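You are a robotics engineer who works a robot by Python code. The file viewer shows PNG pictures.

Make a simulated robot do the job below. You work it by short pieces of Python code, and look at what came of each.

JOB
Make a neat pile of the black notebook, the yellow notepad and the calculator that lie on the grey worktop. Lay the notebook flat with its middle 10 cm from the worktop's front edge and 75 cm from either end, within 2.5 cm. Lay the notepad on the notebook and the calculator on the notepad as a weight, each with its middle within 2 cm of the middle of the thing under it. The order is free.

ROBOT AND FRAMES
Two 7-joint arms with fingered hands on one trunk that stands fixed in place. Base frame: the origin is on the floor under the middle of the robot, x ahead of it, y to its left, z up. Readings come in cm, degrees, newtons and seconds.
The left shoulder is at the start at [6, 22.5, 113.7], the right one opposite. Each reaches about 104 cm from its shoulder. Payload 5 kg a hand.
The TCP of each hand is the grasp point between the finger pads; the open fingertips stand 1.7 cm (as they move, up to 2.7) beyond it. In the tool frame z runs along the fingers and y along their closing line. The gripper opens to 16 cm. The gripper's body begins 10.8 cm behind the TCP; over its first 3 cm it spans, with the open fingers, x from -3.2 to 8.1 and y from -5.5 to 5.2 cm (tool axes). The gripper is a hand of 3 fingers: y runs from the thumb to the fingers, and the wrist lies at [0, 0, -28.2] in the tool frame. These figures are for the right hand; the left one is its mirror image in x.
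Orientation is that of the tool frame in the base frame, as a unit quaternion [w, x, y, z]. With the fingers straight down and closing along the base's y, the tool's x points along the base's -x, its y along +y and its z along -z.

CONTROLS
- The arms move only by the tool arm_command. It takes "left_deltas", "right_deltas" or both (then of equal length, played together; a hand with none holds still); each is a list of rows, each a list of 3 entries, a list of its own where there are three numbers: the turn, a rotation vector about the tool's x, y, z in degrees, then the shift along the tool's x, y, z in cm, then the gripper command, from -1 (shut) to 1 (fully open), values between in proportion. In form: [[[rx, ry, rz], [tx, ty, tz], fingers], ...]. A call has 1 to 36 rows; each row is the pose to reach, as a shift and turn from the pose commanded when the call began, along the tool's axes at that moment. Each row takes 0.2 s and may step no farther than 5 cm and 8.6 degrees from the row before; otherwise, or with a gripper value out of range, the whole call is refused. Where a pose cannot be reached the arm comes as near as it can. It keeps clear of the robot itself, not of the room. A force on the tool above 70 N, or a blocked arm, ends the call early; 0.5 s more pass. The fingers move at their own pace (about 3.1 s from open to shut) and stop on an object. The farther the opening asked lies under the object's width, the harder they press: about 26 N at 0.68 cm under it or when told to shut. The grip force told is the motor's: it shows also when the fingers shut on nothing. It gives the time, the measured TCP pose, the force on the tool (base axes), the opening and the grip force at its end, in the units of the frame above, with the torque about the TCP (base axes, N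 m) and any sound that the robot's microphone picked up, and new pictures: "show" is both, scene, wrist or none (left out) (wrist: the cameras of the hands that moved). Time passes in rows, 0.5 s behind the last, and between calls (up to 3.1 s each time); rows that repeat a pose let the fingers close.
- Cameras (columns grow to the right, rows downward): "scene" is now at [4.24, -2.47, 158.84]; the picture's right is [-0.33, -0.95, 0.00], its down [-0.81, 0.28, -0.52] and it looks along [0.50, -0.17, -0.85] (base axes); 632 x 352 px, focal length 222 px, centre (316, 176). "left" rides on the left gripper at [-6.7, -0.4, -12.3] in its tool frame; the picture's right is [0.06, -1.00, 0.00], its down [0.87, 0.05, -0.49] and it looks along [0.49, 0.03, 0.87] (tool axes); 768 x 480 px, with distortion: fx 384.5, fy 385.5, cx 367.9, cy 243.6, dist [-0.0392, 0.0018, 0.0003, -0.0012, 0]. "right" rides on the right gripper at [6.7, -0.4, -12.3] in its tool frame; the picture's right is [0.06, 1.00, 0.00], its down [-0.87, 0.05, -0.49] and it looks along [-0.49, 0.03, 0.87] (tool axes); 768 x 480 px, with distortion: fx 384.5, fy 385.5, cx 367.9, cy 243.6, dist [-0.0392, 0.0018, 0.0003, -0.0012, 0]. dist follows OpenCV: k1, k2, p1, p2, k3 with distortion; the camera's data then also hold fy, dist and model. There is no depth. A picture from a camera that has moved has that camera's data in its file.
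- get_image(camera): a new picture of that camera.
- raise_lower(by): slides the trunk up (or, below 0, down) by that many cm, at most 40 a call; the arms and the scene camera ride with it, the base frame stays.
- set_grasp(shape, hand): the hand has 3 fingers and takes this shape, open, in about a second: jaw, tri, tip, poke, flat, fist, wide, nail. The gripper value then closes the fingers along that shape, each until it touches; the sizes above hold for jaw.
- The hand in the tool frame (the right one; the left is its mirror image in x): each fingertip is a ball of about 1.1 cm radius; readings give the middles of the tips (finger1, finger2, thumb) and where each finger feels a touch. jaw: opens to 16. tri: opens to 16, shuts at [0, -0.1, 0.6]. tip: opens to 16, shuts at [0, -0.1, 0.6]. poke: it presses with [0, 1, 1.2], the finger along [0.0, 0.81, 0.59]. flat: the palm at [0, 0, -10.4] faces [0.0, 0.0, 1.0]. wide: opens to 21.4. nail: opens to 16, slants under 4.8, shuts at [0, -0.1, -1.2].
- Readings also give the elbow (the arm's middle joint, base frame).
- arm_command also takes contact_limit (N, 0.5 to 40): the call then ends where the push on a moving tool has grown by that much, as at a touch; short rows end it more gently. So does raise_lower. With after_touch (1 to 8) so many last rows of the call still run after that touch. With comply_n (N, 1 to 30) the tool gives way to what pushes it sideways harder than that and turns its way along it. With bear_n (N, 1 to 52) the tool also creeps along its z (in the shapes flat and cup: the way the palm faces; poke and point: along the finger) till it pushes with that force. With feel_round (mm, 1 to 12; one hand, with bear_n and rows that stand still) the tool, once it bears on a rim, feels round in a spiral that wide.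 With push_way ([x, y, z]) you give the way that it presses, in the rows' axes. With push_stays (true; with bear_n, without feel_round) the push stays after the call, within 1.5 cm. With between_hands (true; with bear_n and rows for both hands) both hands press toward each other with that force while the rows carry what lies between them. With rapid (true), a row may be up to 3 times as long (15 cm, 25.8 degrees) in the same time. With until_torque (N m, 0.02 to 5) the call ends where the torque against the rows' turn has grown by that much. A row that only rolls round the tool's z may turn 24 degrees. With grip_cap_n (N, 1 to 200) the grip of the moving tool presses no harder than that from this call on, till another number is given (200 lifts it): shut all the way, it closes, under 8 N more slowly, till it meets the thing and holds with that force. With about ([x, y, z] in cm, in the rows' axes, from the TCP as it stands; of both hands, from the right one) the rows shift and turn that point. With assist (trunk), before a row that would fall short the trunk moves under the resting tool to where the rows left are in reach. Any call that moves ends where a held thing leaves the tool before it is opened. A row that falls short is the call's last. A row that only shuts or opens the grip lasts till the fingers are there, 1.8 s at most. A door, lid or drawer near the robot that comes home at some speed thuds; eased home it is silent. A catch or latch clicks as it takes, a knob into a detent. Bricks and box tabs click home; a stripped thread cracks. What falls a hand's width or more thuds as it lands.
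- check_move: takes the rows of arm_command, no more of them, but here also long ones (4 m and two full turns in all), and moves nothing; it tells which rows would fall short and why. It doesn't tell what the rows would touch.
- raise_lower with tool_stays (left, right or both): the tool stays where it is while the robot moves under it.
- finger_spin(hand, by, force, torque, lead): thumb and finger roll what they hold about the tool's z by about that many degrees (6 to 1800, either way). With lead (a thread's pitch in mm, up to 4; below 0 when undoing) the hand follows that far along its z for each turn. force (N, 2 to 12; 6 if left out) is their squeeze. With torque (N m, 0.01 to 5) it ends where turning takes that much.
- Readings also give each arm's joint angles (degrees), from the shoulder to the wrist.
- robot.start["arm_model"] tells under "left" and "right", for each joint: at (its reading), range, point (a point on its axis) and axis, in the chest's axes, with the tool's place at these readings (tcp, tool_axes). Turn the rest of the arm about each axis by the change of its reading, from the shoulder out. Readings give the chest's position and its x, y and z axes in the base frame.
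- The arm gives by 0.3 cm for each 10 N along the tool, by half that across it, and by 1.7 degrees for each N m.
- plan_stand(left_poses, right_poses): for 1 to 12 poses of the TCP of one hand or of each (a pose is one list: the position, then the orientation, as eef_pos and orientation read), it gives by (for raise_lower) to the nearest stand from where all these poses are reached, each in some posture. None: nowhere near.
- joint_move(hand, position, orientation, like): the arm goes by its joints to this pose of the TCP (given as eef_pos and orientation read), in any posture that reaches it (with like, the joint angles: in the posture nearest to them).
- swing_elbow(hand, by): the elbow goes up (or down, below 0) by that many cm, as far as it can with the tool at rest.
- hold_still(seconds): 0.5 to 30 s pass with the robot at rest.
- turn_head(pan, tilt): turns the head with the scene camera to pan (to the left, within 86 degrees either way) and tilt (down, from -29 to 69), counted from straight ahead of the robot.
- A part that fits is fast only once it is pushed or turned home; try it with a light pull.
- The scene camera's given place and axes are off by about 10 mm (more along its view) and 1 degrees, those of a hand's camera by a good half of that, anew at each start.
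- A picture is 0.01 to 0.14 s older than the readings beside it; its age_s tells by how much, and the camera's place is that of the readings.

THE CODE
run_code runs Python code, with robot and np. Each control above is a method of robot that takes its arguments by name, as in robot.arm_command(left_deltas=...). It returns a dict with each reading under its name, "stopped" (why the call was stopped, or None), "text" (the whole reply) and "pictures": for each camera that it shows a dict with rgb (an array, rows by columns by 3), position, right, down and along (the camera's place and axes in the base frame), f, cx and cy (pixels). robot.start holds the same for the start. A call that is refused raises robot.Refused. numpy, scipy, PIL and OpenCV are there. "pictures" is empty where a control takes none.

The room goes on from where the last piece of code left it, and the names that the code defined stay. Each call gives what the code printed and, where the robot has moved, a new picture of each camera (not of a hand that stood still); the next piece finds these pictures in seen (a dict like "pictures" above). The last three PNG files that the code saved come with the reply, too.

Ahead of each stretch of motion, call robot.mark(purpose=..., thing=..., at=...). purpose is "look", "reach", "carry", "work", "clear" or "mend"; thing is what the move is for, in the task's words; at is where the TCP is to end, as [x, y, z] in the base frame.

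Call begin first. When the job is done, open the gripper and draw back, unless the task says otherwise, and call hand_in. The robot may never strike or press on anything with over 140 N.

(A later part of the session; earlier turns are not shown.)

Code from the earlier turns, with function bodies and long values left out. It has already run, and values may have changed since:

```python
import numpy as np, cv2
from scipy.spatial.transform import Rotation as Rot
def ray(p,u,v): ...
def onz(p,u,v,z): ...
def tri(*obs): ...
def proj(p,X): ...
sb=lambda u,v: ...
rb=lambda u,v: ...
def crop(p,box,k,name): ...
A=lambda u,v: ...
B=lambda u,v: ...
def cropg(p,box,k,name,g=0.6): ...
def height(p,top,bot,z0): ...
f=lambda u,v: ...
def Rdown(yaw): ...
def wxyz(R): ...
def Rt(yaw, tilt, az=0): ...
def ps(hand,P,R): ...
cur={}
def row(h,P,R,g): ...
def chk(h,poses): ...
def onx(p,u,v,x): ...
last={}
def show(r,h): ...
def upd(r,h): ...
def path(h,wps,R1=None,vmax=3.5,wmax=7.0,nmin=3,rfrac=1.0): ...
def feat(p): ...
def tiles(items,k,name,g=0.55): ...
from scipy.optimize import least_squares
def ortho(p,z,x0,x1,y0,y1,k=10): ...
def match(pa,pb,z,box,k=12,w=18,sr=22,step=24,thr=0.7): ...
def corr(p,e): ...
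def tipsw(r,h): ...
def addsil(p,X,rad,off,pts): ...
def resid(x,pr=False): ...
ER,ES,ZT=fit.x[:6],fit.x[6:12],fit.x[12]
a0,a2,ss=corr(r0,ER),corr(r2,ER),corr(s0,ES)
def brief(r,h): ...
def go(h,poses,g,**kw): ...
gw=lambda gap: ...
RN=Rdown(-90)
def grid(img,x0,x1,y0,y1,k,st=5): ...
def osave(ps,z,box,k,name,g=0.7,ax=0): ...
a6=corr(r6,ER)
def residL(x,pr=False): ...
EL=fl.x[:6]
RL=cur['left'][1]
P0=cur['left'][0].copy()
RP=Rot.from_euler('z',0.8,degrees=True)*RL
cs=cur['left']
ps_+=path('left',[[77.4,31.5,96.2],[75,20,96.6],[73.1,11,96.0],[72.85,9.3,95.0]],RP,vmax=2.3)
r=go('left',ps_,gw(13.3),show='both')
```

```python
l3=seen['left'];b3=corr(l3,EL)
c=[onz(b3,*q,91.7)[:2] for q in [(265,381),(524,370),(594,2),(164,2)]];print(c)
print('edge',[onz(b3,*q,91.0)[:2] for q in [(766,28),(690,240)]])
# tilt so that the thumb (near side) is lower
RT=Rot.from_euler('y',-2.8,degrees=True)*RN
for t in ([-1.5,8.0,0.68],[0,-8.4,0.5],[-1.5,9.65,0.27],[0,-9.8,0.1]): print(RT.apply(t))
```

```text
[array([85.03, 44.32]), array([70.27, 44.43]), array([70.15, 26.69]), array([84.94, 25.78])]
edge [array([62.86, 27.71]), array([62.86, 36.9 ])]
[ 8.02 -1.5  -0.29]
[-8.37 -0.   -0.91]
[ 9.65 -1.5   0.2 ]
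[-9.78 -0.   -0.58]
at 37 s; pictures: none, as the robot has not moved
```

```python
robot.mark(purpose='mend',thing='yellow notepad',at=[69.5,33.9,92.0])
def pose_f(x,zf,tilt,tip=(0,9.65,0.27)):
    R=Rot.from_euler('y',-tilt,degrees=True)*RN
    return (np.array([x,33.9,zf-R.apply(tip)[2]]),R)
ps_=[(np.array([77.7,33.9,z]),RN) for z in (94.15,94.1,94.0,93.8,93.3,92.8)]
ps_+=[pose_f(x,92.22,t) for x,t in [(77.5,0),(76.9,0),(76.1,0),(75.2,0),(74.2,0),(73.2,0),(72.2,0),(71.3,0),(70.5,0.6),(69.9,1.6),(69.5,2.5)]]
r=go('left',ps_,gw(17.2),show='both')
print(tipsw(r,'left'))
b4=corr(r['pictures']['left'],EL); osave([b4],91.7,(55,88,22,52),22,'b.png')
```

```text
stopped None | t 41.2
   left_eef_pos: [69.58, 33.88, 92.25]
   left_orientation: [0.017, 0.707, 0.706, 0.015]
   left_contact_force: [0.7, -1.7, 0.8]
   left_torque: [-0.01, -0.03, -0.05]
   left_finger_gap: 17.23
   left_gripper_force: 0.0
   left_shape: wide
   left_fingertips: [[-1.49, 9.77, 0.33], [1.5, 9.66, 0.37], [0.02, -9.83, 0.14]]
   left_touch: [[-1.52, 8.83, 0.86], [1.52, 8.88, 0.75], -]
   left_joint angles: [14.1, 44.9, 10.6, 78.1, -50.9, 66.5, -7.5]
   left_elbow: [36.19, 37.91, 135.71]
   left joints allow a turn about the tool's z of: [170.0, -290.0]
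   chest position: [-0.05, 0.03, 113.54]
[array([79.35, 32.38, 92.37]), array([79.25, 35.37, 92.31]), array([59.77, 33.91, 91.67])]
at 41 s; pictures: scene, left, b.png
```

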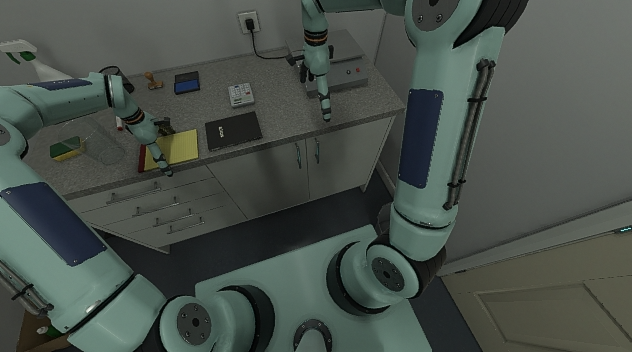

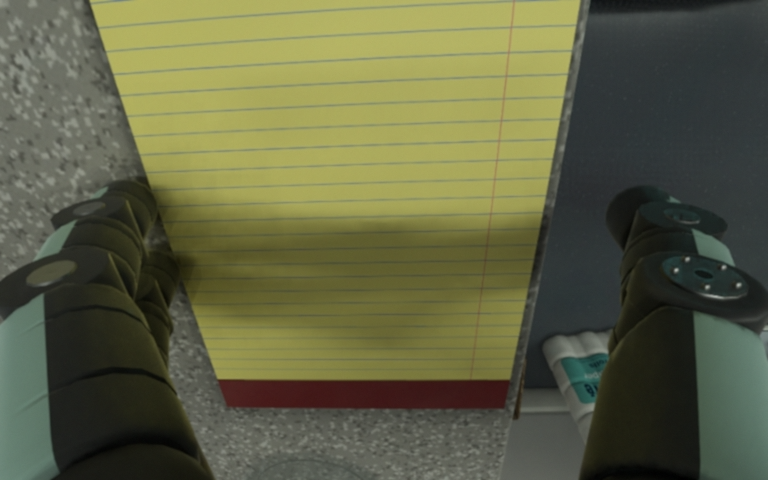

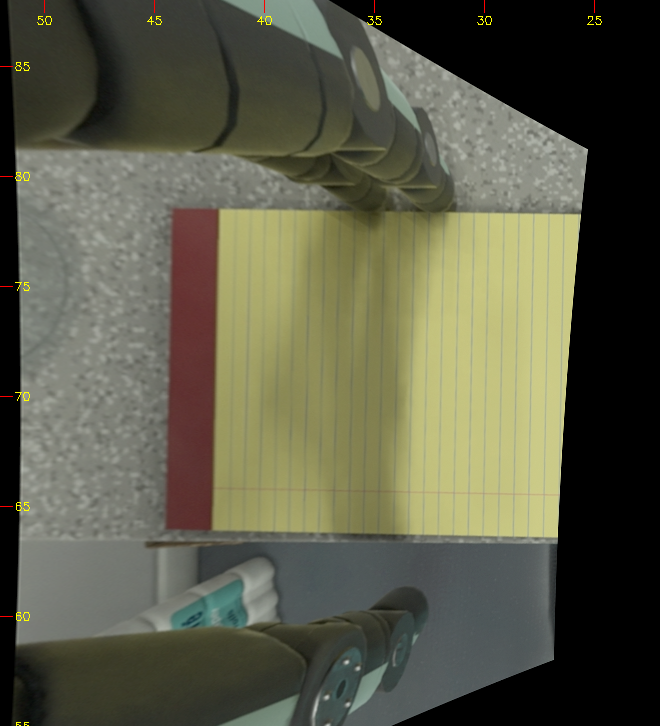

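```python
robot.mark(purpose='mend',thing='yellow notepad',at=[69.55,33.9,92.1])
P0=cur['left'][0].copy(); RL=cur['left'][1]
r=go('left',[(P0+[0,0,dz],RL) for dz in (-0.12,-0.18,-0.2,-0.2,-0.2,-0.2)],gw(13.3),grip_cap_n=14,show='wrist')
print(tipsw(r,'left'))
P,R=upd(r,'left'); print([P+R.apply(t) for t in r['left_touch'] if t is not None and not isinstance(t,str)])
```

```text
stopped None | t 42.8
   left_eef_pos: [69.54, 33.92, 92.02]
   left_orientation: [0.018, 0.707, 0.706, 0.016]
   left_contact_force: [2.7, 0.0, 2.9]
   left_mean force: [0.98, -0.13, 0.75]
   left_torque: [0.01, -0.24, -0.01]
   left_finger_gap: 15.51
   left_gripper_force: 13.9
   left_shape: wide
   left_fingertips: [[-1.47, 8.94, 0.63], [1.5, 9.11, 0.49], [0.02, -8.02, 0.86]]
   left_touch: [[-1.5, 8.91, 1.34], [1.49, 8.77, 1.19], -]
   left_joint angles: [14.2, 44.9, 10.6, 78.2, -50.8, 66.2, -7.4]
   left_elbow: [36.42, 37.75, 135.24]
   left joints allow a turn about the tool's z of: [170.0, -290.0]
   chest position: [-0.05, 0.01, 113.54]
[array([78.5 , 32.44, 91.82]), array([78.67, 35.41, 91.96]), array([61.57, 33.95, 90.78])]
[array([78.5 , 32.4 , 91.11]), array([78.36, 35.39, 91.25])]
at 43 s; pictures: scene, left
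```

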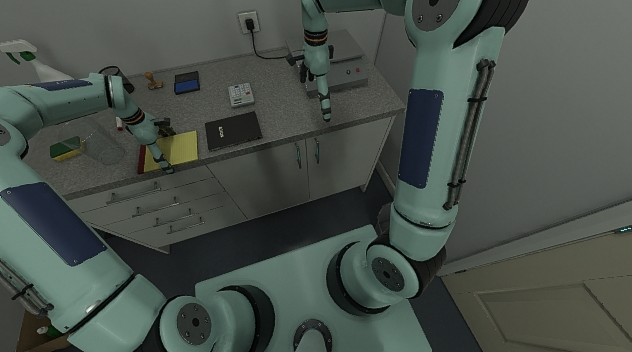

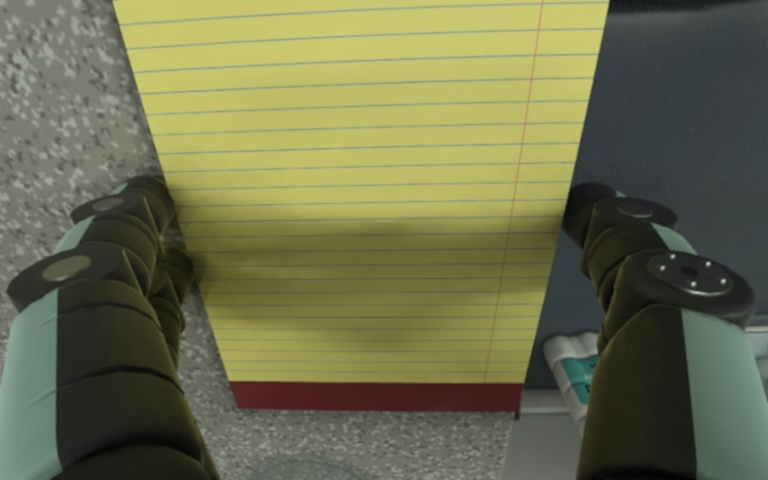

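```python
robot.mark(purpose='mend',thing='yellow notepad',at=[68.9,33.9,92.12])
P0=cur['left'][0].copy(); RL=cur['left'][1]
r=go('left',[(P0+[dx,0,dz],RL) for dx,dz in ((-0.3,0.08),(-0.6,0.1),(-0.6,0.1),(-0.6,0.1),(-0.6,0.1))],gw(13.3),show='wrist')
print(tipsw(r,'left'))
P,R=upd(r,'left'); print([P+R.apply(t) for t in r['left_touch'] if t is not None and not isinstance(t,str)])
```

```text
stopped None | t 43.9
   left_eef_pos: [68.98, 33.93, 92.12]
   left_orientation: [0.019, 0.707, 0.706, 0.019]
   left_contact_force: [1.0, -0.3, 2.4]
   left_mean force: [1.63, -0.11, 1.9]
   left_torque: [0.03, -0.37, -0.02]
   left_finger_gap: 15.05
   left_gripper_force: 14.3
   left_shape: wide
   left_fingertips: [[-1.48, 8.88, 0.67], [1.49, 8.8, 0.65], [-0.03, -7.84, 0.73]]
   left_touch: [[-1.53, 8.08, 0.89], [1.47, 8.24, 1.01], [0.07, -6.83, 0.6]]
   left_joint angles: [14.3, 43.9, 10.6, 80.2, -50.8, 64.8, -6.3]
   left_elbow: [35.77, 37.94, 135.96]
   left joints allow a turn about the tool's z of: [170.0, -290.0]
   chest position: [-0.05, 0.01, 113.54]
[array([77.88, 32.44, 91.93]), array([77.8 , 35.41, 91.94]), array([61.19, 33.91, 90.97])]
[array([77.09, 32.39, 91.67]), array([77.26, 35.39, 91.55]), array([62.19, 34.01, 91.15])]
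at 44 s; pictures: scene, left
```

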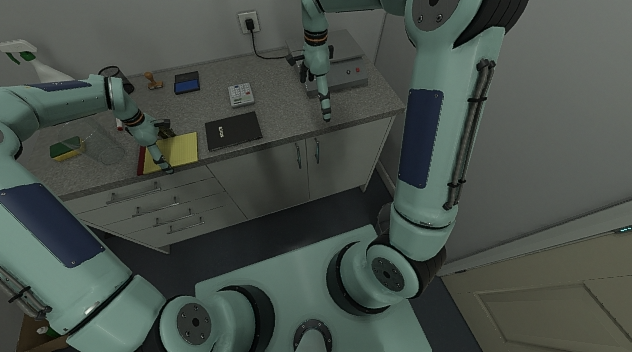

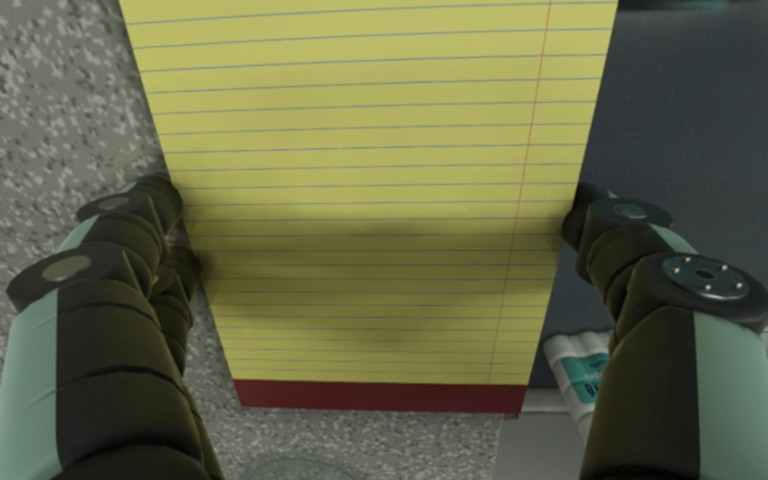

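```python
robot.mark(purpose='carry',thing='yellow notepad',at=[69.5,33.9,93.7])
P0=cur['left'][0].copy(); RL=cur['left'][1]
r=go('left',[(P0+[dx,0,dz],RL) for dx,dz in ((0,0.12),(0,0.3),(0,0.55),(0.05,0.85),(0.15,1.2),(0.3,1.55))],gw(13.3),show='both')
print(tipsw(r,'left'))
```

```text
stopped None | t 45.5
   left_eef_pos: [69.15, 34.07, 93.64]
   left_orientation: [0.015, 0.707, 0.706, 0.016]
   left_contact_force: [-0.5, -0.3, -2.1]
   left_torque: [0.01, -0.02, -0.01]
   left_finger_gap: 14.98
   left_gripper_force: 14.5
   left_shape: wide
   left_fingertips: [[-1.46, 8.66, 0.71], [1.49, 8.8, 0.65], [-0.04, -7.88, 0.64]]
   left_touch: [[-1.42, 7.86, 0.71], [1.46, 7.88, 0.91], [-0.04, -6.87, 0.55]]
   left_joint angles: [13.7, 43.5, 10.5, 78.3, -50.7, 68.0, -8.3]
   left_elbow: [35.63, 37.7, 136.46]
   left joints allow a turn about the tool's z of: [170.0, -290.0]
   chest position: [-0.04, 0.02, 113.54]
[array([77.83, 32.6 , 93.31]), array([77.97, 35.55, 93.38]), array([61.31, 34.04, 92.65])]
at 46 s; pictures: scene, left
```

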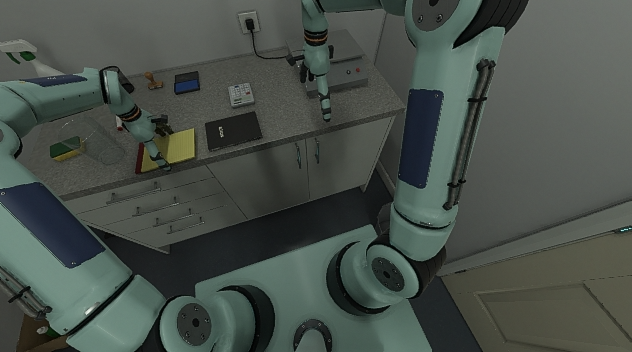

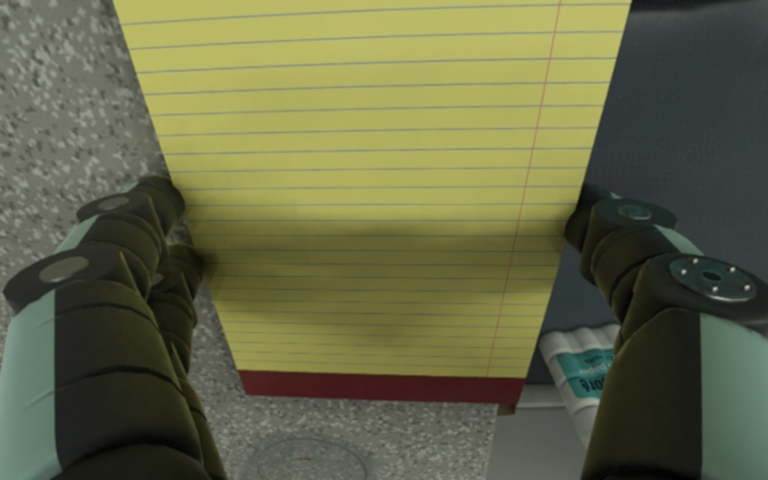

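```python
def yellow_edges(p,vs):
    a=p['rgb'].astype(float); y=np.minimum(a[...,0],a[...,1])-a[...,2]; y=cv2.GaussianBlur(y,(0,0),0.8)
    L=[];Rr=[]
    for v in vs:
        rowv=y[v]; u0=380
        for sgn,out in((-1,L),(1,Rr)):
            u=u0
            while np.max(rowv[u+sgn:u+sgn*9:sgn])>42 and 10<u<757: u+=sgn
            out.append((u+sgn*0.5,v))
    return L,Rr
def padfit(p,corners,vs,x0):
    L,Rr=yellow_edges(p,vs)
    def res(x):
        R=Rot.from_rotvec(x[3:],degrees=True); n=R.apply([0,0,1])
        def loc(u,v):
            o,d=ray(p,u,v); X=o+d*((x[:3]-o)@n)/(d@n); return R.inv().apply(X-x[:3])
        o=[loc(*q)[0]-7.4 for q in L]+[loc(*q)[0]+7.4 for q in Rr]
        o+=list(2*(loc(*corners[0])[:2]-[7.4,8.4]))+list(2*(loc(*corners[1])[:2]-[-7.4,8.4]))
        return np.array(o)
    f=least_squares(res,np.r_[x0,0,0,0],loss='soft_l1',f_scale=0.05); return f.x,np.std(f.fun)
vs=list(range(5,160,12))+list(range(300,350,10))
print('on table',padfit(b3,[(259,354),(529,343)],list(range(5,160,12))+[290,300,310,320,330],[77.6,33.9,91.8]))
l6=seen['left'];b6=corr(l6,EL)
fx,sd=padfit(b6,[(238,370),(526,378)],vs,[69.6,34,93.3]);print('in hand',fx,sd)
crop(l6,(200,330,560,430),4,'a.png')
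```

```text
on table (array([77.63, 34.07, 91.62, -0.71,  0.46, -0.22]), np.float64(0.02717422923827915))
in hand [69.65 34.15 93.13 -4.12  1.81 -1.41] 0.5469822421124636
at 46 s; pictures: a.png
```

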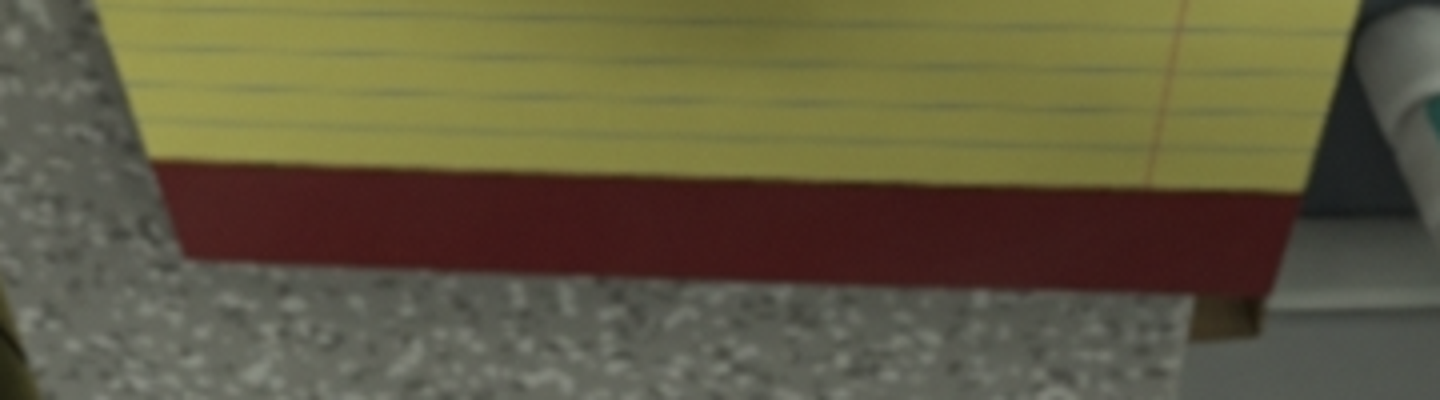

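```python
robot.mark(purpose='carry',thing='yellow notepad',at=[71.7,9.5,93.5])
P0,RL=cur['left']; padc=np.array([69.65,34.05,93.25]); off=RL.inv().apply(padc-P0)
RP=Rot.from_rotvec([3.0,-0.8,2.1],degrees=True)*RL
goal=np.array([72.15,9.5,94.6])-RP.apply(off); print(goal)
ps_=path('left',[P0+[0.5,-1.2,1.3],P0+[1.5,-7,2.3],goal+[-0.2,5,0.9],goal],RP,vmax=2.0,rfrac=0.6)
print(len(ps_))
r=go('left',ps_,gw(13.3),show='both')
l7=r['pictures']['left'];b7=corr(l7,EL)
osave([b7],92.3,(58,90,-8,28),22,'b.png')
osave([corr(r['pictures']['scene'],ES)],92.3,(55,105,-15,45),16,'a.png')
```

```text
[71.64  9.48 94.98]
18
stopped None | t 49.4
   left_eef_pos: [71.66, 9.27, 94.96]
   left_orientation: [0.002, 0.695, 0.718, 0.037]
   left_contact_force: [0.2, -0.2, -1.8]
   left_torque: [0.01, 0.04, -0.01]
   left_finger_gap: 14.98
   left_gripper_force: 13.8
   left_shape: wide
   left_fingertips: [[-1.54, 8.81, 0.53], [1.57, 8.87, 0.58], [0.0, -7.71, 0.7]]
   left_touch: [[-1.46, 8.01, 0.6], [1.5, 8.05, 0.82], [-0.01, -6.81, 0.56]]
   left_joint angles: [-9.5, 54.6, 10.0, 69.7, -56.2, 75.7, 13.5]
   left_elbow: [40.59, 23.34, 135.09]
   left joints allow a turn about the tool's z of: [190.0, -250.0]
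   chest position: [-0.03, 0.0, 113.57]
at 49 s; pictures: scene, left, b.png, a.png
```

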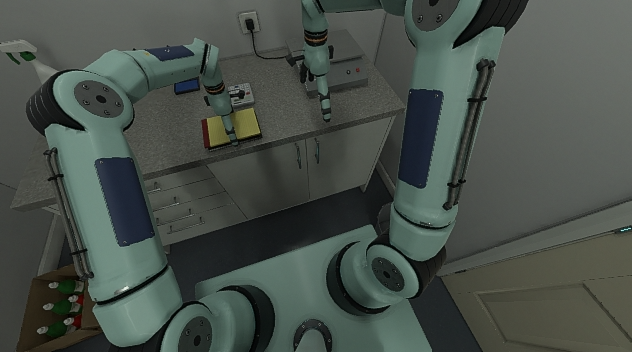

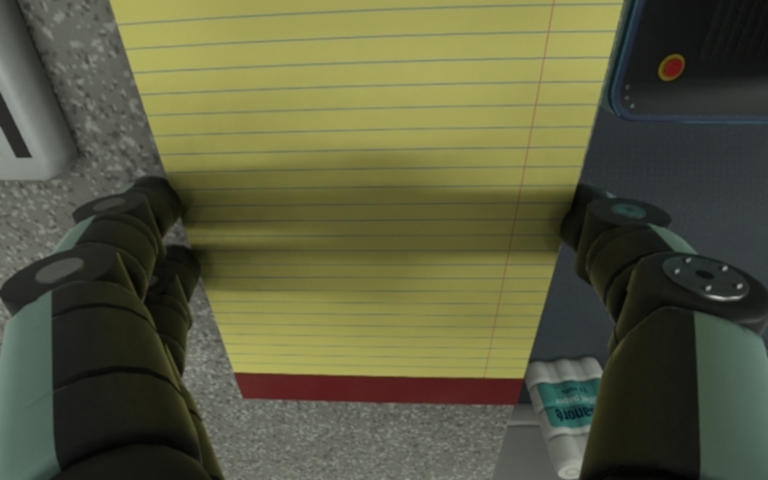

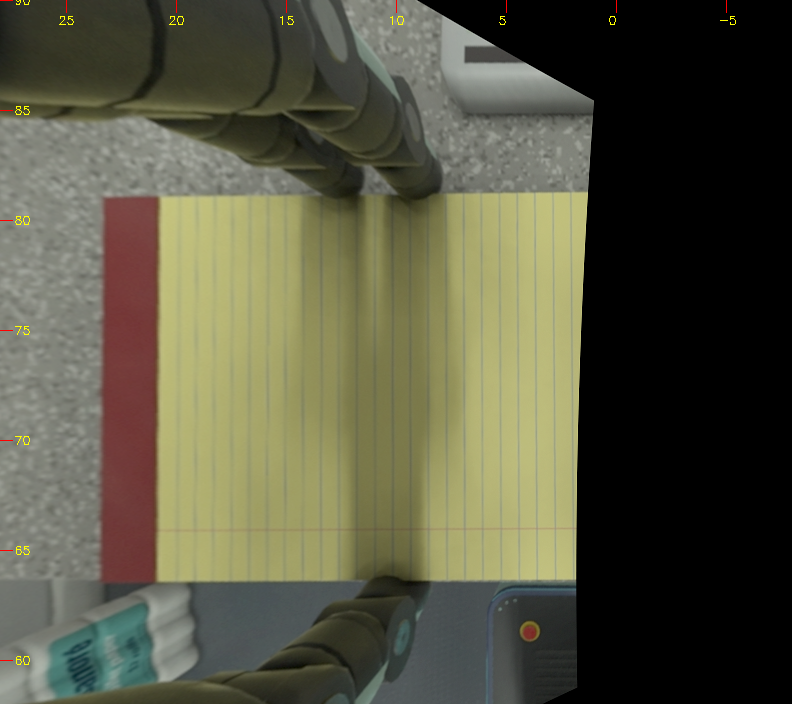

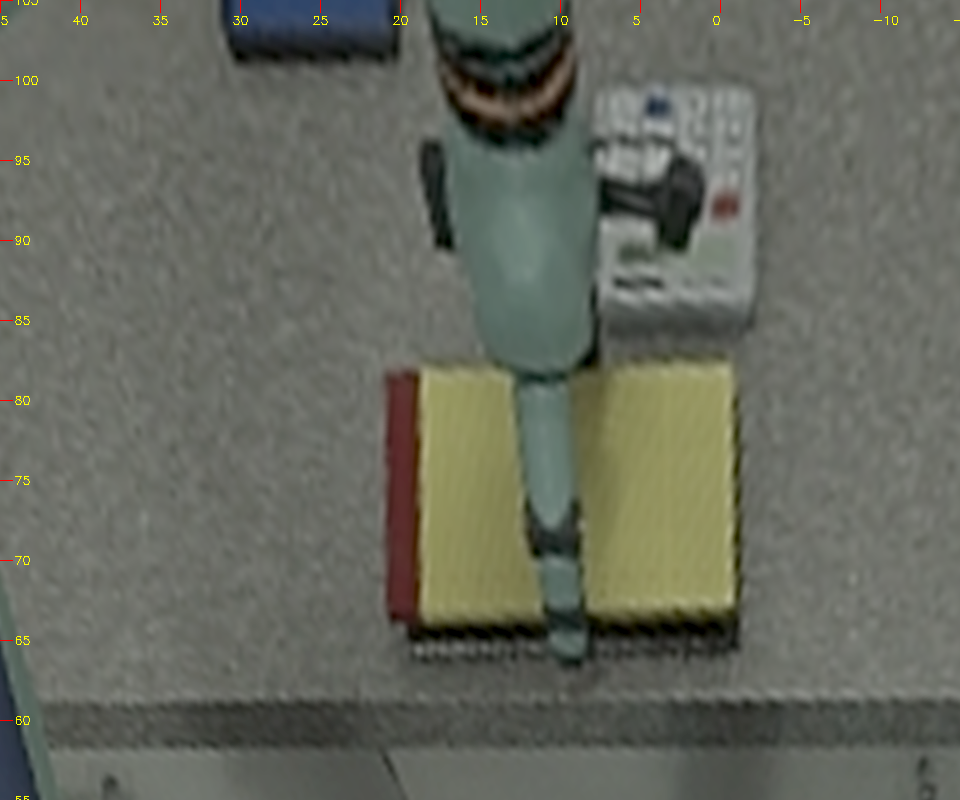

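```python
fx,sd=padfit(b7,[(234,372.5),(524,378)],vs,[72.2,9.5,94.6]);print('in hand',fx,sd); print(tipsw(last['left'],'left'))
P0,RL=cur['left']
r=go('left',[(np.array([71.62,9.0,z]),RL) for z in (94.5,94.1,93.8,93.6,93.45,93.3,93.15,93.0,92.85)],gw(13.3),contact_limit=2.5,show='both')
print(tipsw(r,'left'))
```

```text
in hand [72.3   9.53 94.66 -0.29  0.51  0.43] 2.1518017087782186
[array([80.53,  8.03, 94.85]), array([80.49, 11.14, 94.95]), array([64.  ,  9.07, 93.83])]
stopped stopped in row 8 (left hand): the force on the tool changed by as much as was asked; the commanded pose now lies on the row's line, as far along as the tool got | t 51.4
   left_eef_pos: [71.69, 9.07, 93.47]
   left_orientation: [0.003, 0.695, 0.718, 0.037]
   left_contact_force: [-0.3, 0.3, -0.7]
   left_torque: [-0.04, -0.01, 0.0]
   left_finger_gap: 15.0
   left_gripper_force: 14.6
   left_shape: wide
   left_fingertips: [[-1.54, 8.81, 0.53], [1.51, 8.92, 0.64], [0.0, -7.71, 0.7]]
   left_touch: [[-1.52, 8.03, 0.67], [1.5, 7.93, 0.82], [0.02, -6.79, 0.57]]
   left_joint angles: [-9.3, 55.7, 9.8, 70.2, -56.0, 73.8, 14.8]
   left_elbow: [40.72, 23.25, 134.12]
   left joints allow a turn about the tool's z of: [190.0, -250.0]
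   chest position: [-0.05, 0.01, 113.57]
   stopped in row 8 (left hand): the force on the tool changed by as much as was asked; the commanded pose now lies on the row's line, as far along as the tool got
[array([80.56,  7.83, 93.37]), array([80.58, 10.89, 93.41]), array([64.04,  8.86, 92.33])]
at 51 s; pictures: scene, left
```

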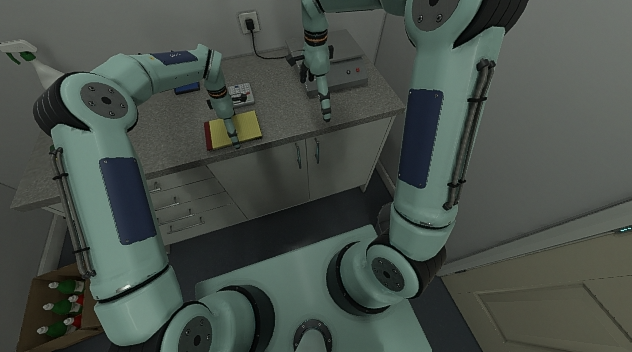

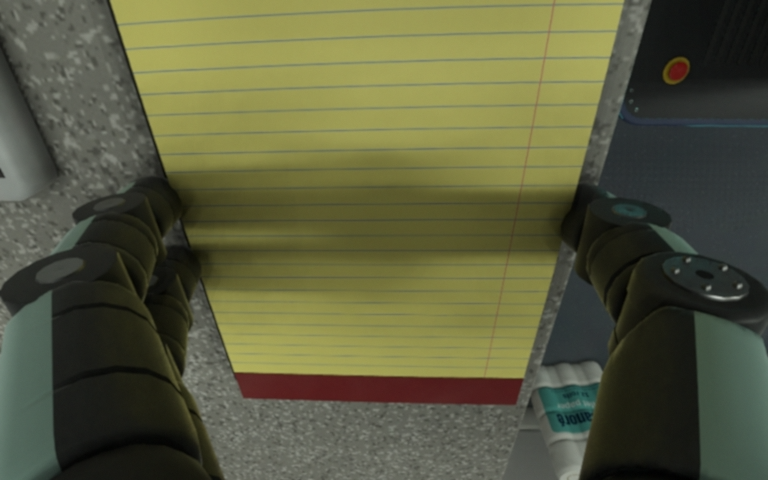

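```python
robot.mark(purpose='clear',thing='yellow notepad',at=[73,8.5,101])
P0,RL=cur['left'][0].copy(),cur['left'][1]
ps_=[(P0,RL)]*3+[(P0+d,RL) for d in ([0,0,0.6],[0,0,2.0],[0.3,-0.1,4.0],[0.8,-0.3,6.0],[1.3,-0.6,7.5])]
r=go('left',ps_,gw(17.8),show='both')
l8=r['pictures']['left'];s8=r['pictures']['scene'];b8=corr(l8,EL)
robot.mark(purpose='reach',thing='calculator',at=[92,2.6,92.6])
r=robot.set_grasp(shape='tip',hand='left'); brief(r,'left'); cur['left']=upd(r,'left')
osave([b8],93.1,(58,102,-8,28),20,'b.png')
print('M+',tri((a0,450+94-.5,345+63-.5),(a6,752,331)))
```

```text
stopped None | t 54.6
   left_eef_pos: [72.82, 8.34, 100.94]
   left_orientation: [0.002, 0.695, 0.718, 0.041]
   left_contact_force: [-0.9, -0.4, 0.0]
   left_torque: [0.0, -0.02, 0.0]
   left_finger_gap: 17.76
   left_gripper_force: 0.1
   left_shape: wide
   left_fingertips: [[-1.51, 9.94, 0.08], [1.45, 9.97, 0.09], [-0.04, -10.07, 0.06]]
   left_joint angles: [-12.9, 53.8, 8.5, 61.7, -56.5, 85.5, 6.7]
   left_elbow: [39.91, 21.56, 135.82]
   left joints allow a turn about the tool's z of: [180.0, -250.0]
   chest position: [-0.05, -0.01, 113.57]
stopped None | t 55.5
   left_eef_pos: [72.98, 8.31, 100.83]
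   left_orientation: [0.002, 0.695, 0.718, 0.041]
   left_contact_force: [0.3, 0.5, 0.1]
   left_torque: [-0.01, 0.04, 0.01]
   left_finger_gap: 15.97
   left_gripper_force: 0.1
   left_shape: tip
   left_fingertips: [[-1.45, 9.09, 0.61], [1.56, 9.05, 0.54], [0.03, -9.19, 0.48]]
   left_joint angles: [-12.9, 53.9, 8.5, 61.7, -56.5, 85.4, 6.7]
   left_elbow: [39.62, 21.64, 135.95]
   chest position: [-0.04, 0.0, 113.57]
M+ (array([92.05,  6.29, 92.59]), [0.1, 0.1])
at 56 s; pictures: scene, left, b.png
```

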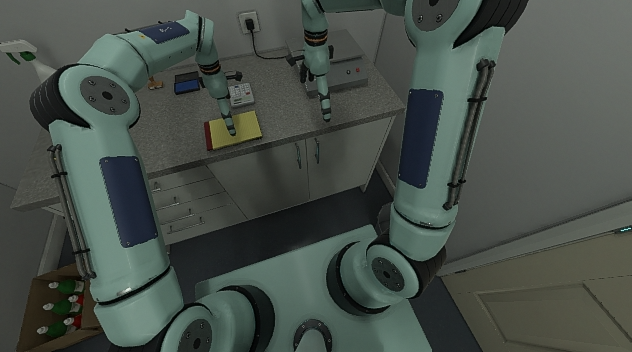

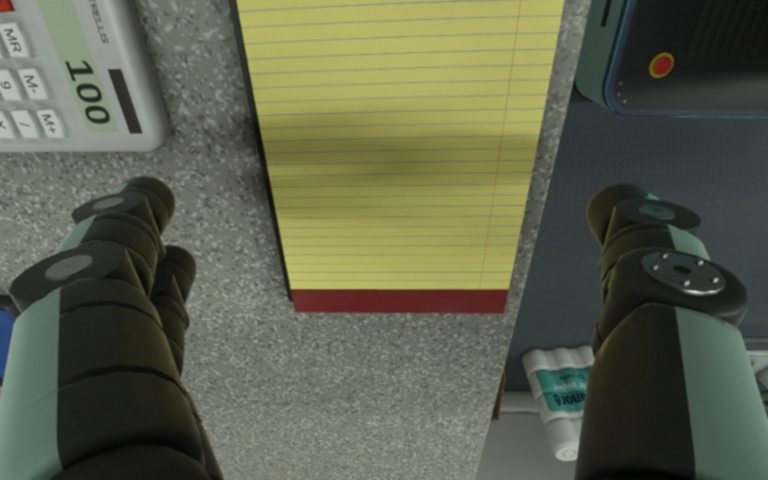

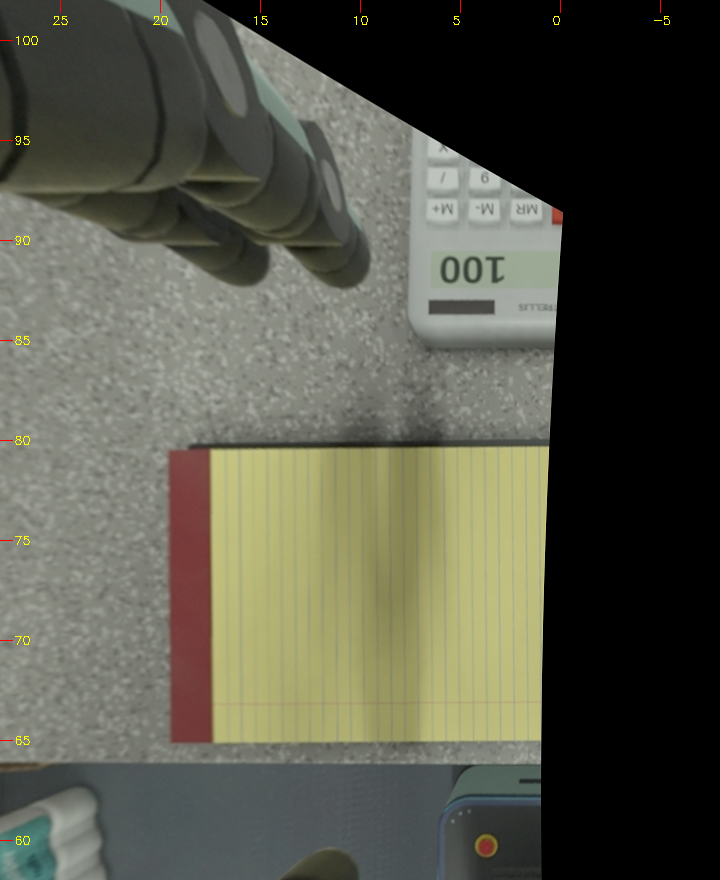

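```python
gt=lambda gap:2*gap/16-1
RC=Rt(180,32)
print(RC.as_matrix())
ps_=path('left',[[80,5.5,101.5],[88.5,2.8,98.5]],RC,vmax=3.5,rfrac=0.9)
print(len(ps_),robot.check_move(left_deltas=[row('left',P,R,1) for P,R in ps_]+[row('left',[92.6,2.8,92.7],RC,1)])['text'][:400])
robot.mark(purpose='reach',thing='calculator',at=[92.5,2.8,92.7])
r=go('left',ps_,gt(12.4),show='both')
print(tipsw(r,'left'))
```

```text
[[ 0.85 -0.    0.53]
 [-0.   -1.   -0.  ]
 [ 0.53 -0.   -0.85]]
20 every row is in reach
left fingertips at the last pose, as now bent (base frame): [[91.6, -6.2, 91.5], [94.2, -6.2, 93.0], [92.8, 12.1, 92.3]]
stopped None | t 59.8
   left_eef_pos: [88.52, 2.88, 98.32]
   left_orientation: [0.0, 0.962, 0.002, 0.273]
   left_contact_force: [0.4, 0.1, -0.2]
   left_torque: [0.0, 0.03, 0.01]
   left_finger_gap: 12.4
   left_gripper_force: 0.1
   left_shape: tip
   left_fingertips: [[-1.5, 7.27, 0.72], [1.61, 7.18, 0.6], [0.02, -7.41, 0.45]]
   left_joint angles: [-10.8, 64.9, 16.4, 53.0, -72.4, 56.5, -61.6]
   left_elbow: [43.25, 19.62, 129.28]
   left joints allow a turn about the tool's z of: [110.0, -290.0]
   chest position: [-0.05, 0.01, 113.58]
[array([87.65, -4.39, 96.93]), array([90.23, -4.29, 98.66]), array([88.74, 10.29, 97.94])]
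at 60 s; pictures: scene, left
```

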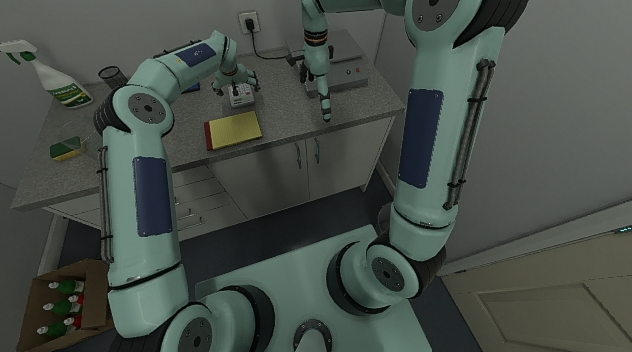

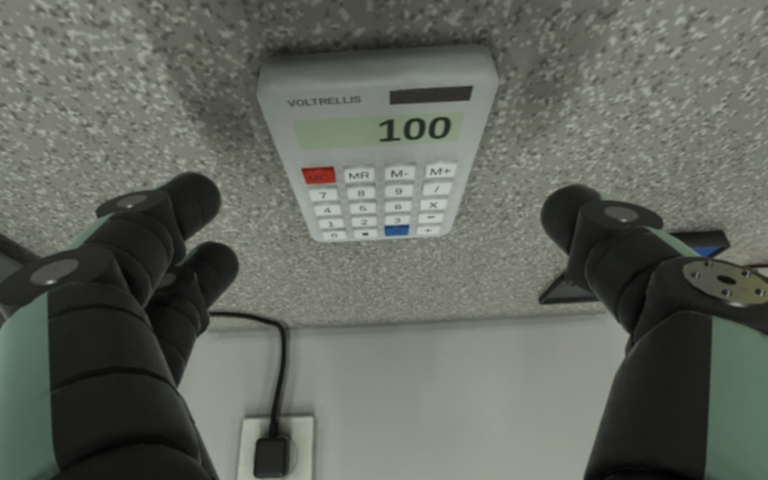

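```python
l9=seen['left'];b9=corr(l9,EL)
crop(l9,(240,25,520,255),5,'a.png')
cc=lambda u,v:(450+u/10-.5,345+v/10-.5)
print('M+',tri((b9,440,171),(b8,*(lambda q:q)(proj(b8,[91.5,5.9,93.1])[0])),(a0,*cc(940,630))))
print('solar corner',tri((b9,470,100),(b8,*proj(b8,[87.0,6.55,93.1])[0])),tri((b9,473,86),(b8,*proj(b8,[86.3,6.55,93.1])[0])))
print('plus',tri((b9,427,230),(a0,*cc(782,918))),'zero',tri((b9,334,236),(a0,*cc(340,912))))
osave([b9,a0],92.4,(82,104,-6,11),35,'b.png',ax=1,g=1)
```

```text
M+ (array([91.63,  5.99, 93.  ]), [0.19, 0.06, 0.16])
solar corner (array([85.66,  6.1 , 94.96]), [0.08, 0.08]) (array([84.83,  6.01, 95.24]), [0.07, 0.07])
plus (array([98.25,  5.96, 92.66]), [0.11, 0.11]) zero (array([98.55, -0.32, 92.54]), [0.12, 0.12])
at 60 s; pictures: a.png, b.png
```

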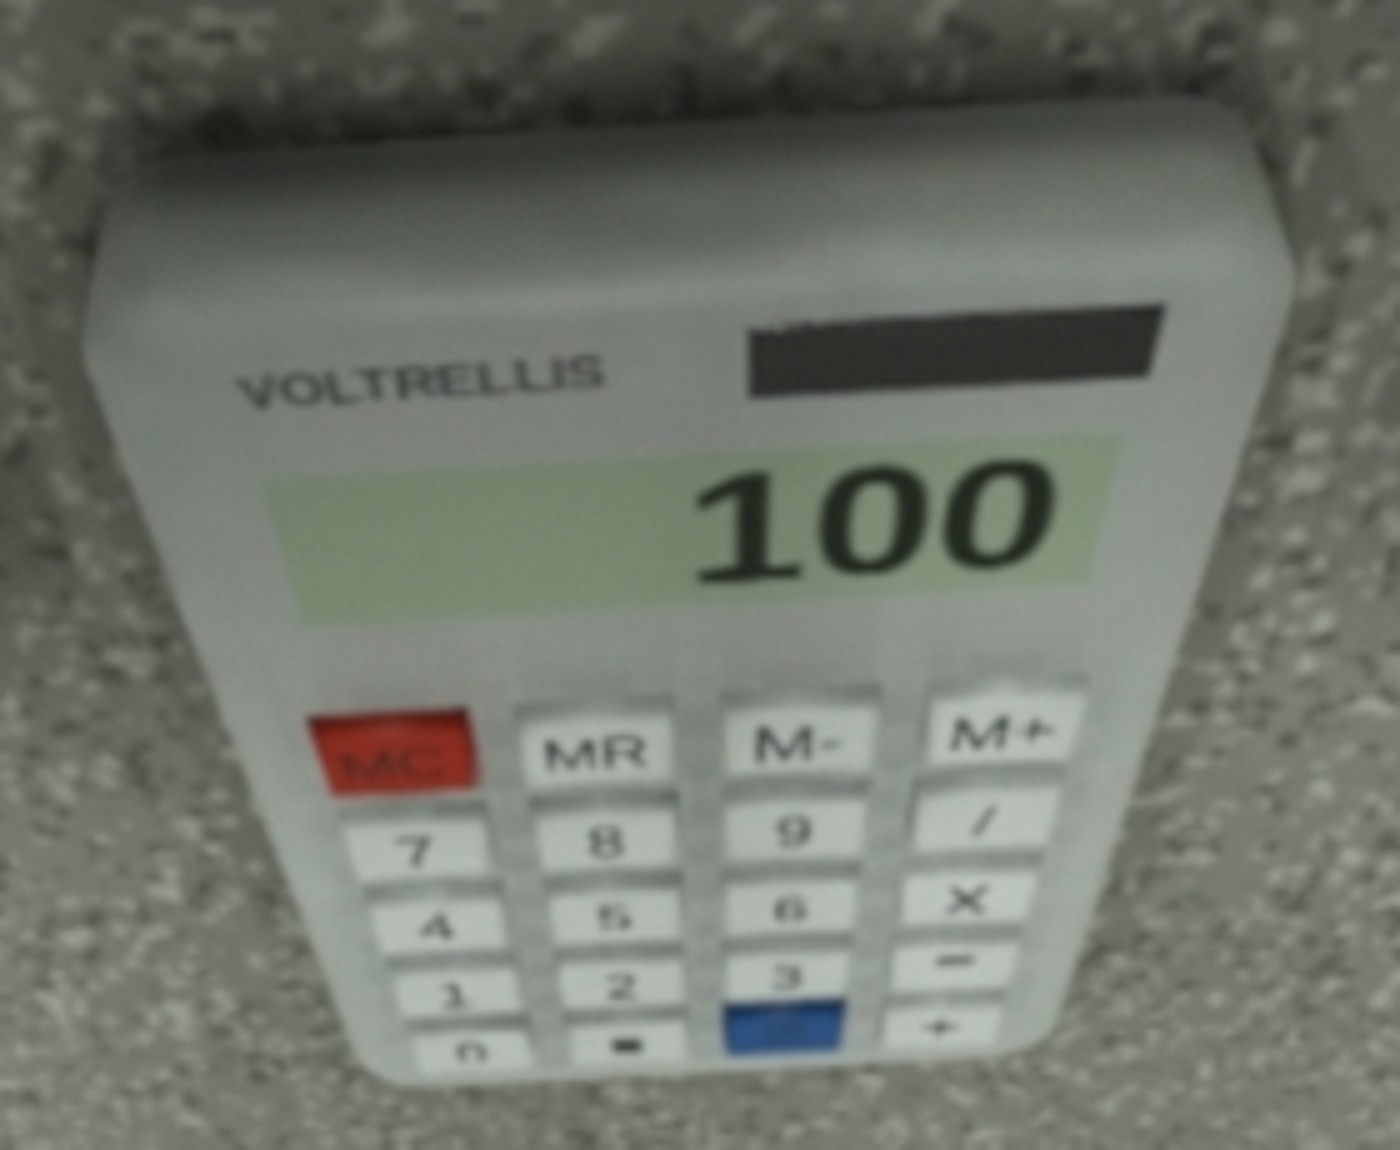

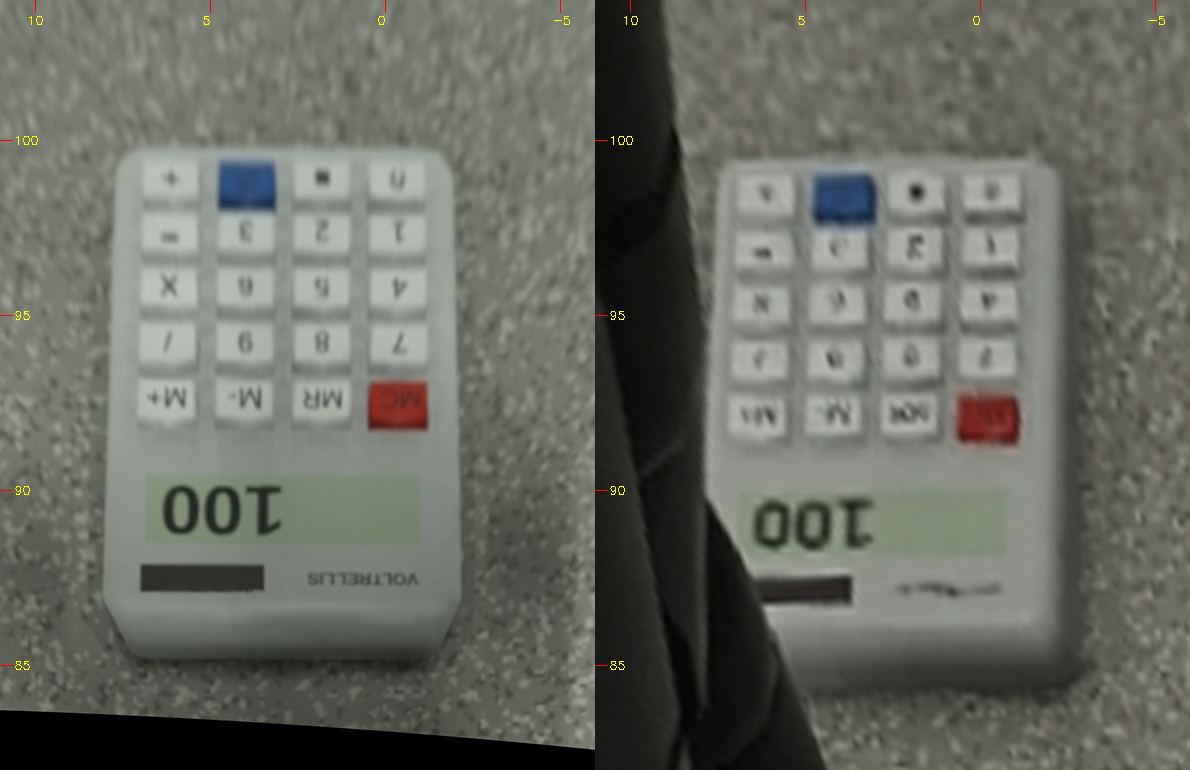

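```python
f1=np.array([-1.5,5.85,0.63]);f2=np.array([1.55,5.85,0.6]);th=np.array([0,-6.0,0.5])
def mk(a): return Rot.from_euler('x',a[1],degrees=True)*Rt(180,32)*Rot.from_euler('z',a[0],degrees=True)
sol=least_squares(lambda a:(mk(a).apply(th-f1))[[0,2]]-[0,0.12],[0,0]); RG=mk(sol.x); print(sol.x)
mid=RG.apply((f1+th)/2); PG=np.array([92.6,2.85,92.1])-mid; print(PG,[PG+RG.apply(t) for t in (f1,f2,th)])
ps_=path('left',[PG+[-1.6,0,3.0],PG+[-0.3,0,1.0]],RG,vmax=1.3,rfrac=0.8)
ps_+=[(PG+[0,0,dz],RG) for dz in (0.6,0.35,0.2,0.05,-0.1,-0.25,-0.4)]
print(robot.check_move(left_deltas=[row('left',P,R,1) for P,R in ps_])['text'][:300])
robot.mark(purpose='reach',thing='calculator',at=[float(v) for v in PG])
r=go('left',ps_,gt(12.4),contact_limit=3,show='both')
print(tipsw(r,'left'))
```

```text
[-6.82 -0.16]
[92.94  2.87 92.98] [array([92.6 , -3.12, 92.04]), array([95.15, -2.76, 93.67]), array([92.6 ,  8.82, 92.16])]
every row is in reach
left fingertips at the last pose, as now bent (base frame): [[92.7, -4.5, 91.9], [95.2, -4.1, 93.6], [92.5, 10.2, 91.9]]
stopped stopped in row 14 (left hand): the force on the tool changed by as much as was asked; the commanded pose now lies on the row's line, as far along as the tool got | t 64.2
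   left_eef_pos: [93.02, 2.77, 93.14]
   left_orientation: [0.015, 0.959, 0.056, 0.277]
   left_contact_force: [-0.5, 0.2, 0.4]
   left_torque: [0.01, -0.02, 0.01]
   left_finger_gap: 12.42
   left_gripper_force: 0.1
   left_shape: tip
   left_fingertips: [[-1.5, 7.27, 0.72], [1.61, 7.18, 0.6], [0.02, -7.41, 0.45]]
   left_touch: [-, -, [-0.65, -8.22, 1.63]]
   left_joint angles: [-11.0, 78.0, 16.6, 32.7, -69.6, 58.8, -65.8]
   left_elbow: [45.2, 15.81, 120.89]
   left joints allow a turn about the tool's z of: [100.0, -240.0]
   chest position: [-0.05, 0.01, 113.58]
   stopped in row 14 (left hand): the force on the tool changed by as much as was asked; the commanded pose now lies on the row's line, as far along as the tool got
[array([92.86, -4.62, 92.17]), array([95.4 , -4.17, 93.91]), array([92.54, 10.13, 92.33])]
at 64 s; pictures: scene, left
```

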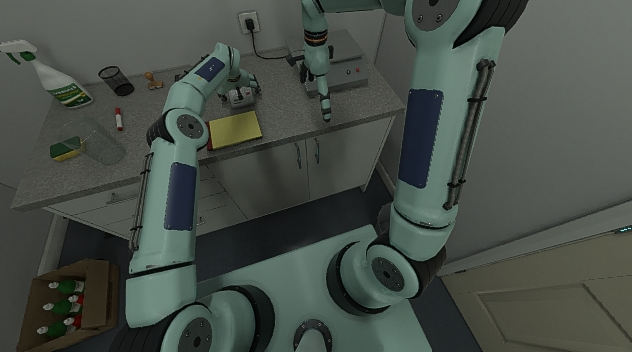

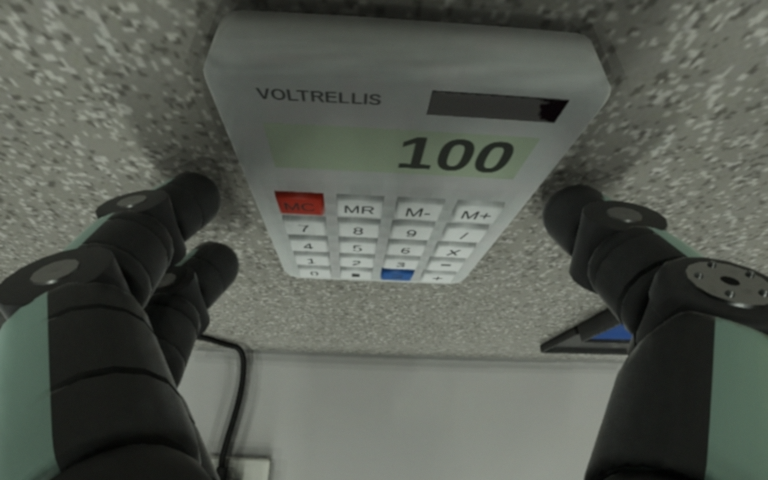

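```python
P0,RL=cur['left'][0].copy(),cur['left'][1]
r=go('left',[(P0+[0,0.08,0.08],RL)]*6,gt(8.9),grip_cap_n=14,show='wrist')
print(tipsw(r,'left'))
P,R=upd(r,'left'); print([P+R.apply(t) for t in r['left_touch'] if t is not None and not isinstance(t,str)])
```

```text
stopped None | t 65.8
   left_eef_pos: [92.89, 2.99, 93.3]
   left_orientation: [0.016, 0.959, 0.057, 0.276]
   left_contact_force: [-0.4, 0.0, -0.8]
   left_mean force: [0.19, 0.04, 0.21]
   left_torque: [-0.1, 0.01, 0.02]
   left_finger_gap: 8.61
   left_gripper_force: 6.5
   left_shape: tip
   left_fingertips: [[-1.51, 5.6, 0.71], [1.52, 4.16, 0.64], [0.04, -5.89, 0.56]]
   left_touch: [[-1.47, 5.05, 0.74], -, [-0.12, -5.01, 0.52]]
   left_joint angles: [-10.8, 77.6, 16.6, 33.4, -69.5, 58.5, -65.4]
   left_elbow: [45.03, 16.27, 121.41]
   left joints allow a turn about the tool's z of: [100.0, -240.0]
   chest position: [-0.05, 0.01, 113.58]
[array([92.56, -2.75, 92.25]), array([94.93, -0.96, 93.82]), array([92.63,  8.84, 92.48])]
[array([92.55, -2.2 , 92.21]), array([92.56,  7.95, 92.48])]
at 66 s; pictures: scene, left
```

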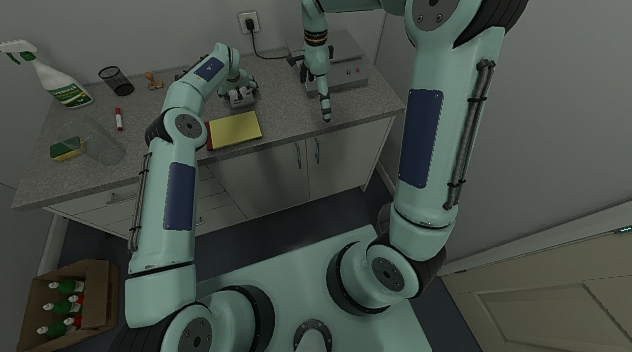

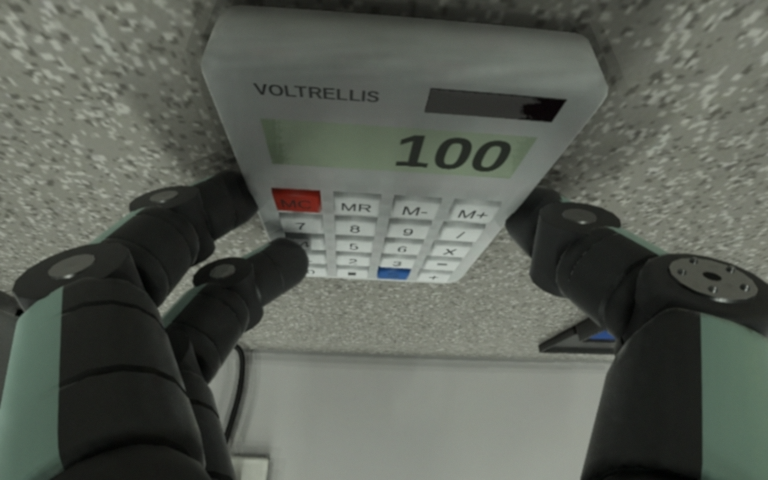

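```python
fx,sd=padfit(corr(seen['left'],EL) if False else b8,[(lambda q:q)(tuple(proj(b8,[79.55,17.5,93.1])[0])),tuple(proj(b8,[64.9,17.4,93.1])[0])],list(range(5,160,12))+[250,260,270,280],[72.2,9.1,93.1]);print('pad',fx)
P0,RL=cur['left'][0].copy(),cur['left'][1]
piv=np.array([92.56,2.87,92.33]); dR=Rot.from_euler('y',-3,degrees=True)
P1=piv+dR.apply(P0-piv); R1=dR*RL
shift=np.array([72.3-93.0,9.15-2.87,2.1]); PE=P1+shift; print(PE)
robot.mark(purpose='carry',thing='calculator',at=[float(v) for v in PE])
ps_=[(P1,R1),(P1+[0,0,0.2],R1),(P1+[0,0,0.7],R1),(P1+[-0.1,0,1.5],R1)]
cs=cur['left']; cur['left']=[P1+[-0.1,0,1.5],R1]
ps_+=path('left',[P1+[-1.8,0.5,4.0],P1+[-10,3,5.0],PE+[2,-0.6,2.4],PE+[0,0,1.6]],R1,vmax=2.2); cur['left']=cs
print(len(ps_),robot.check_move(left_deltas=[row('left',P,R,gt(8.9)) for P,R in ps_])['text'][:200])
r=go('left',ps_,gt(8.9),show='both')
print(tipsw(r,'left'))
```

```text
pad [72.28  9.23 92.89 -0.03  0.03  0.41]
[72.14  9.27 95.42]
20 every row is in reach
left fingertips at the last pose, as now bent (base frame): [[71.8, 3.5, 96.1], [74.1, 5.3, 97.7], [71.9, 15.2, 96.2]]
stopped None | t 70.1
   left_eef_pos: [72.03, 9.27, 96.98]
   left_orientation: [0.019, 0.952, 0.055, 0.3]
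   left_contact_force: [0.6, 0.5, -1.9]
   left_torque: [0.02, -0.05, -0.01]
   left_finger_gap: 8.94
   left_gripper_force: 1.4
   left_shape: tip
   left_fingertips: [[-1.49, 5.56, 0.62], [1.51, 4.92, 0.67], [0.01, -6.15, 0.5]]
   left_touch: [[-1.37, 4.65, 0.56], -, [-0.09, -5.26, 0.46]]
   left_joint angles: [-14.0, 39.8, 2.9, 105.7, -93.5, 31.4, -5.0]
   left_elbow: [33.8, 25.29, 142.77]
   left joints allow a turn about the tool's z of: [160.0, -180.0]
   chest position: [0.11, -0.1, 113.71]
[array([71.69,  3.57, 96.01]), array([74.1 ,  4.56, 97.63]), array([71.75, 15.38, 96.15])]
at 70 s; pictures: scene, left
```

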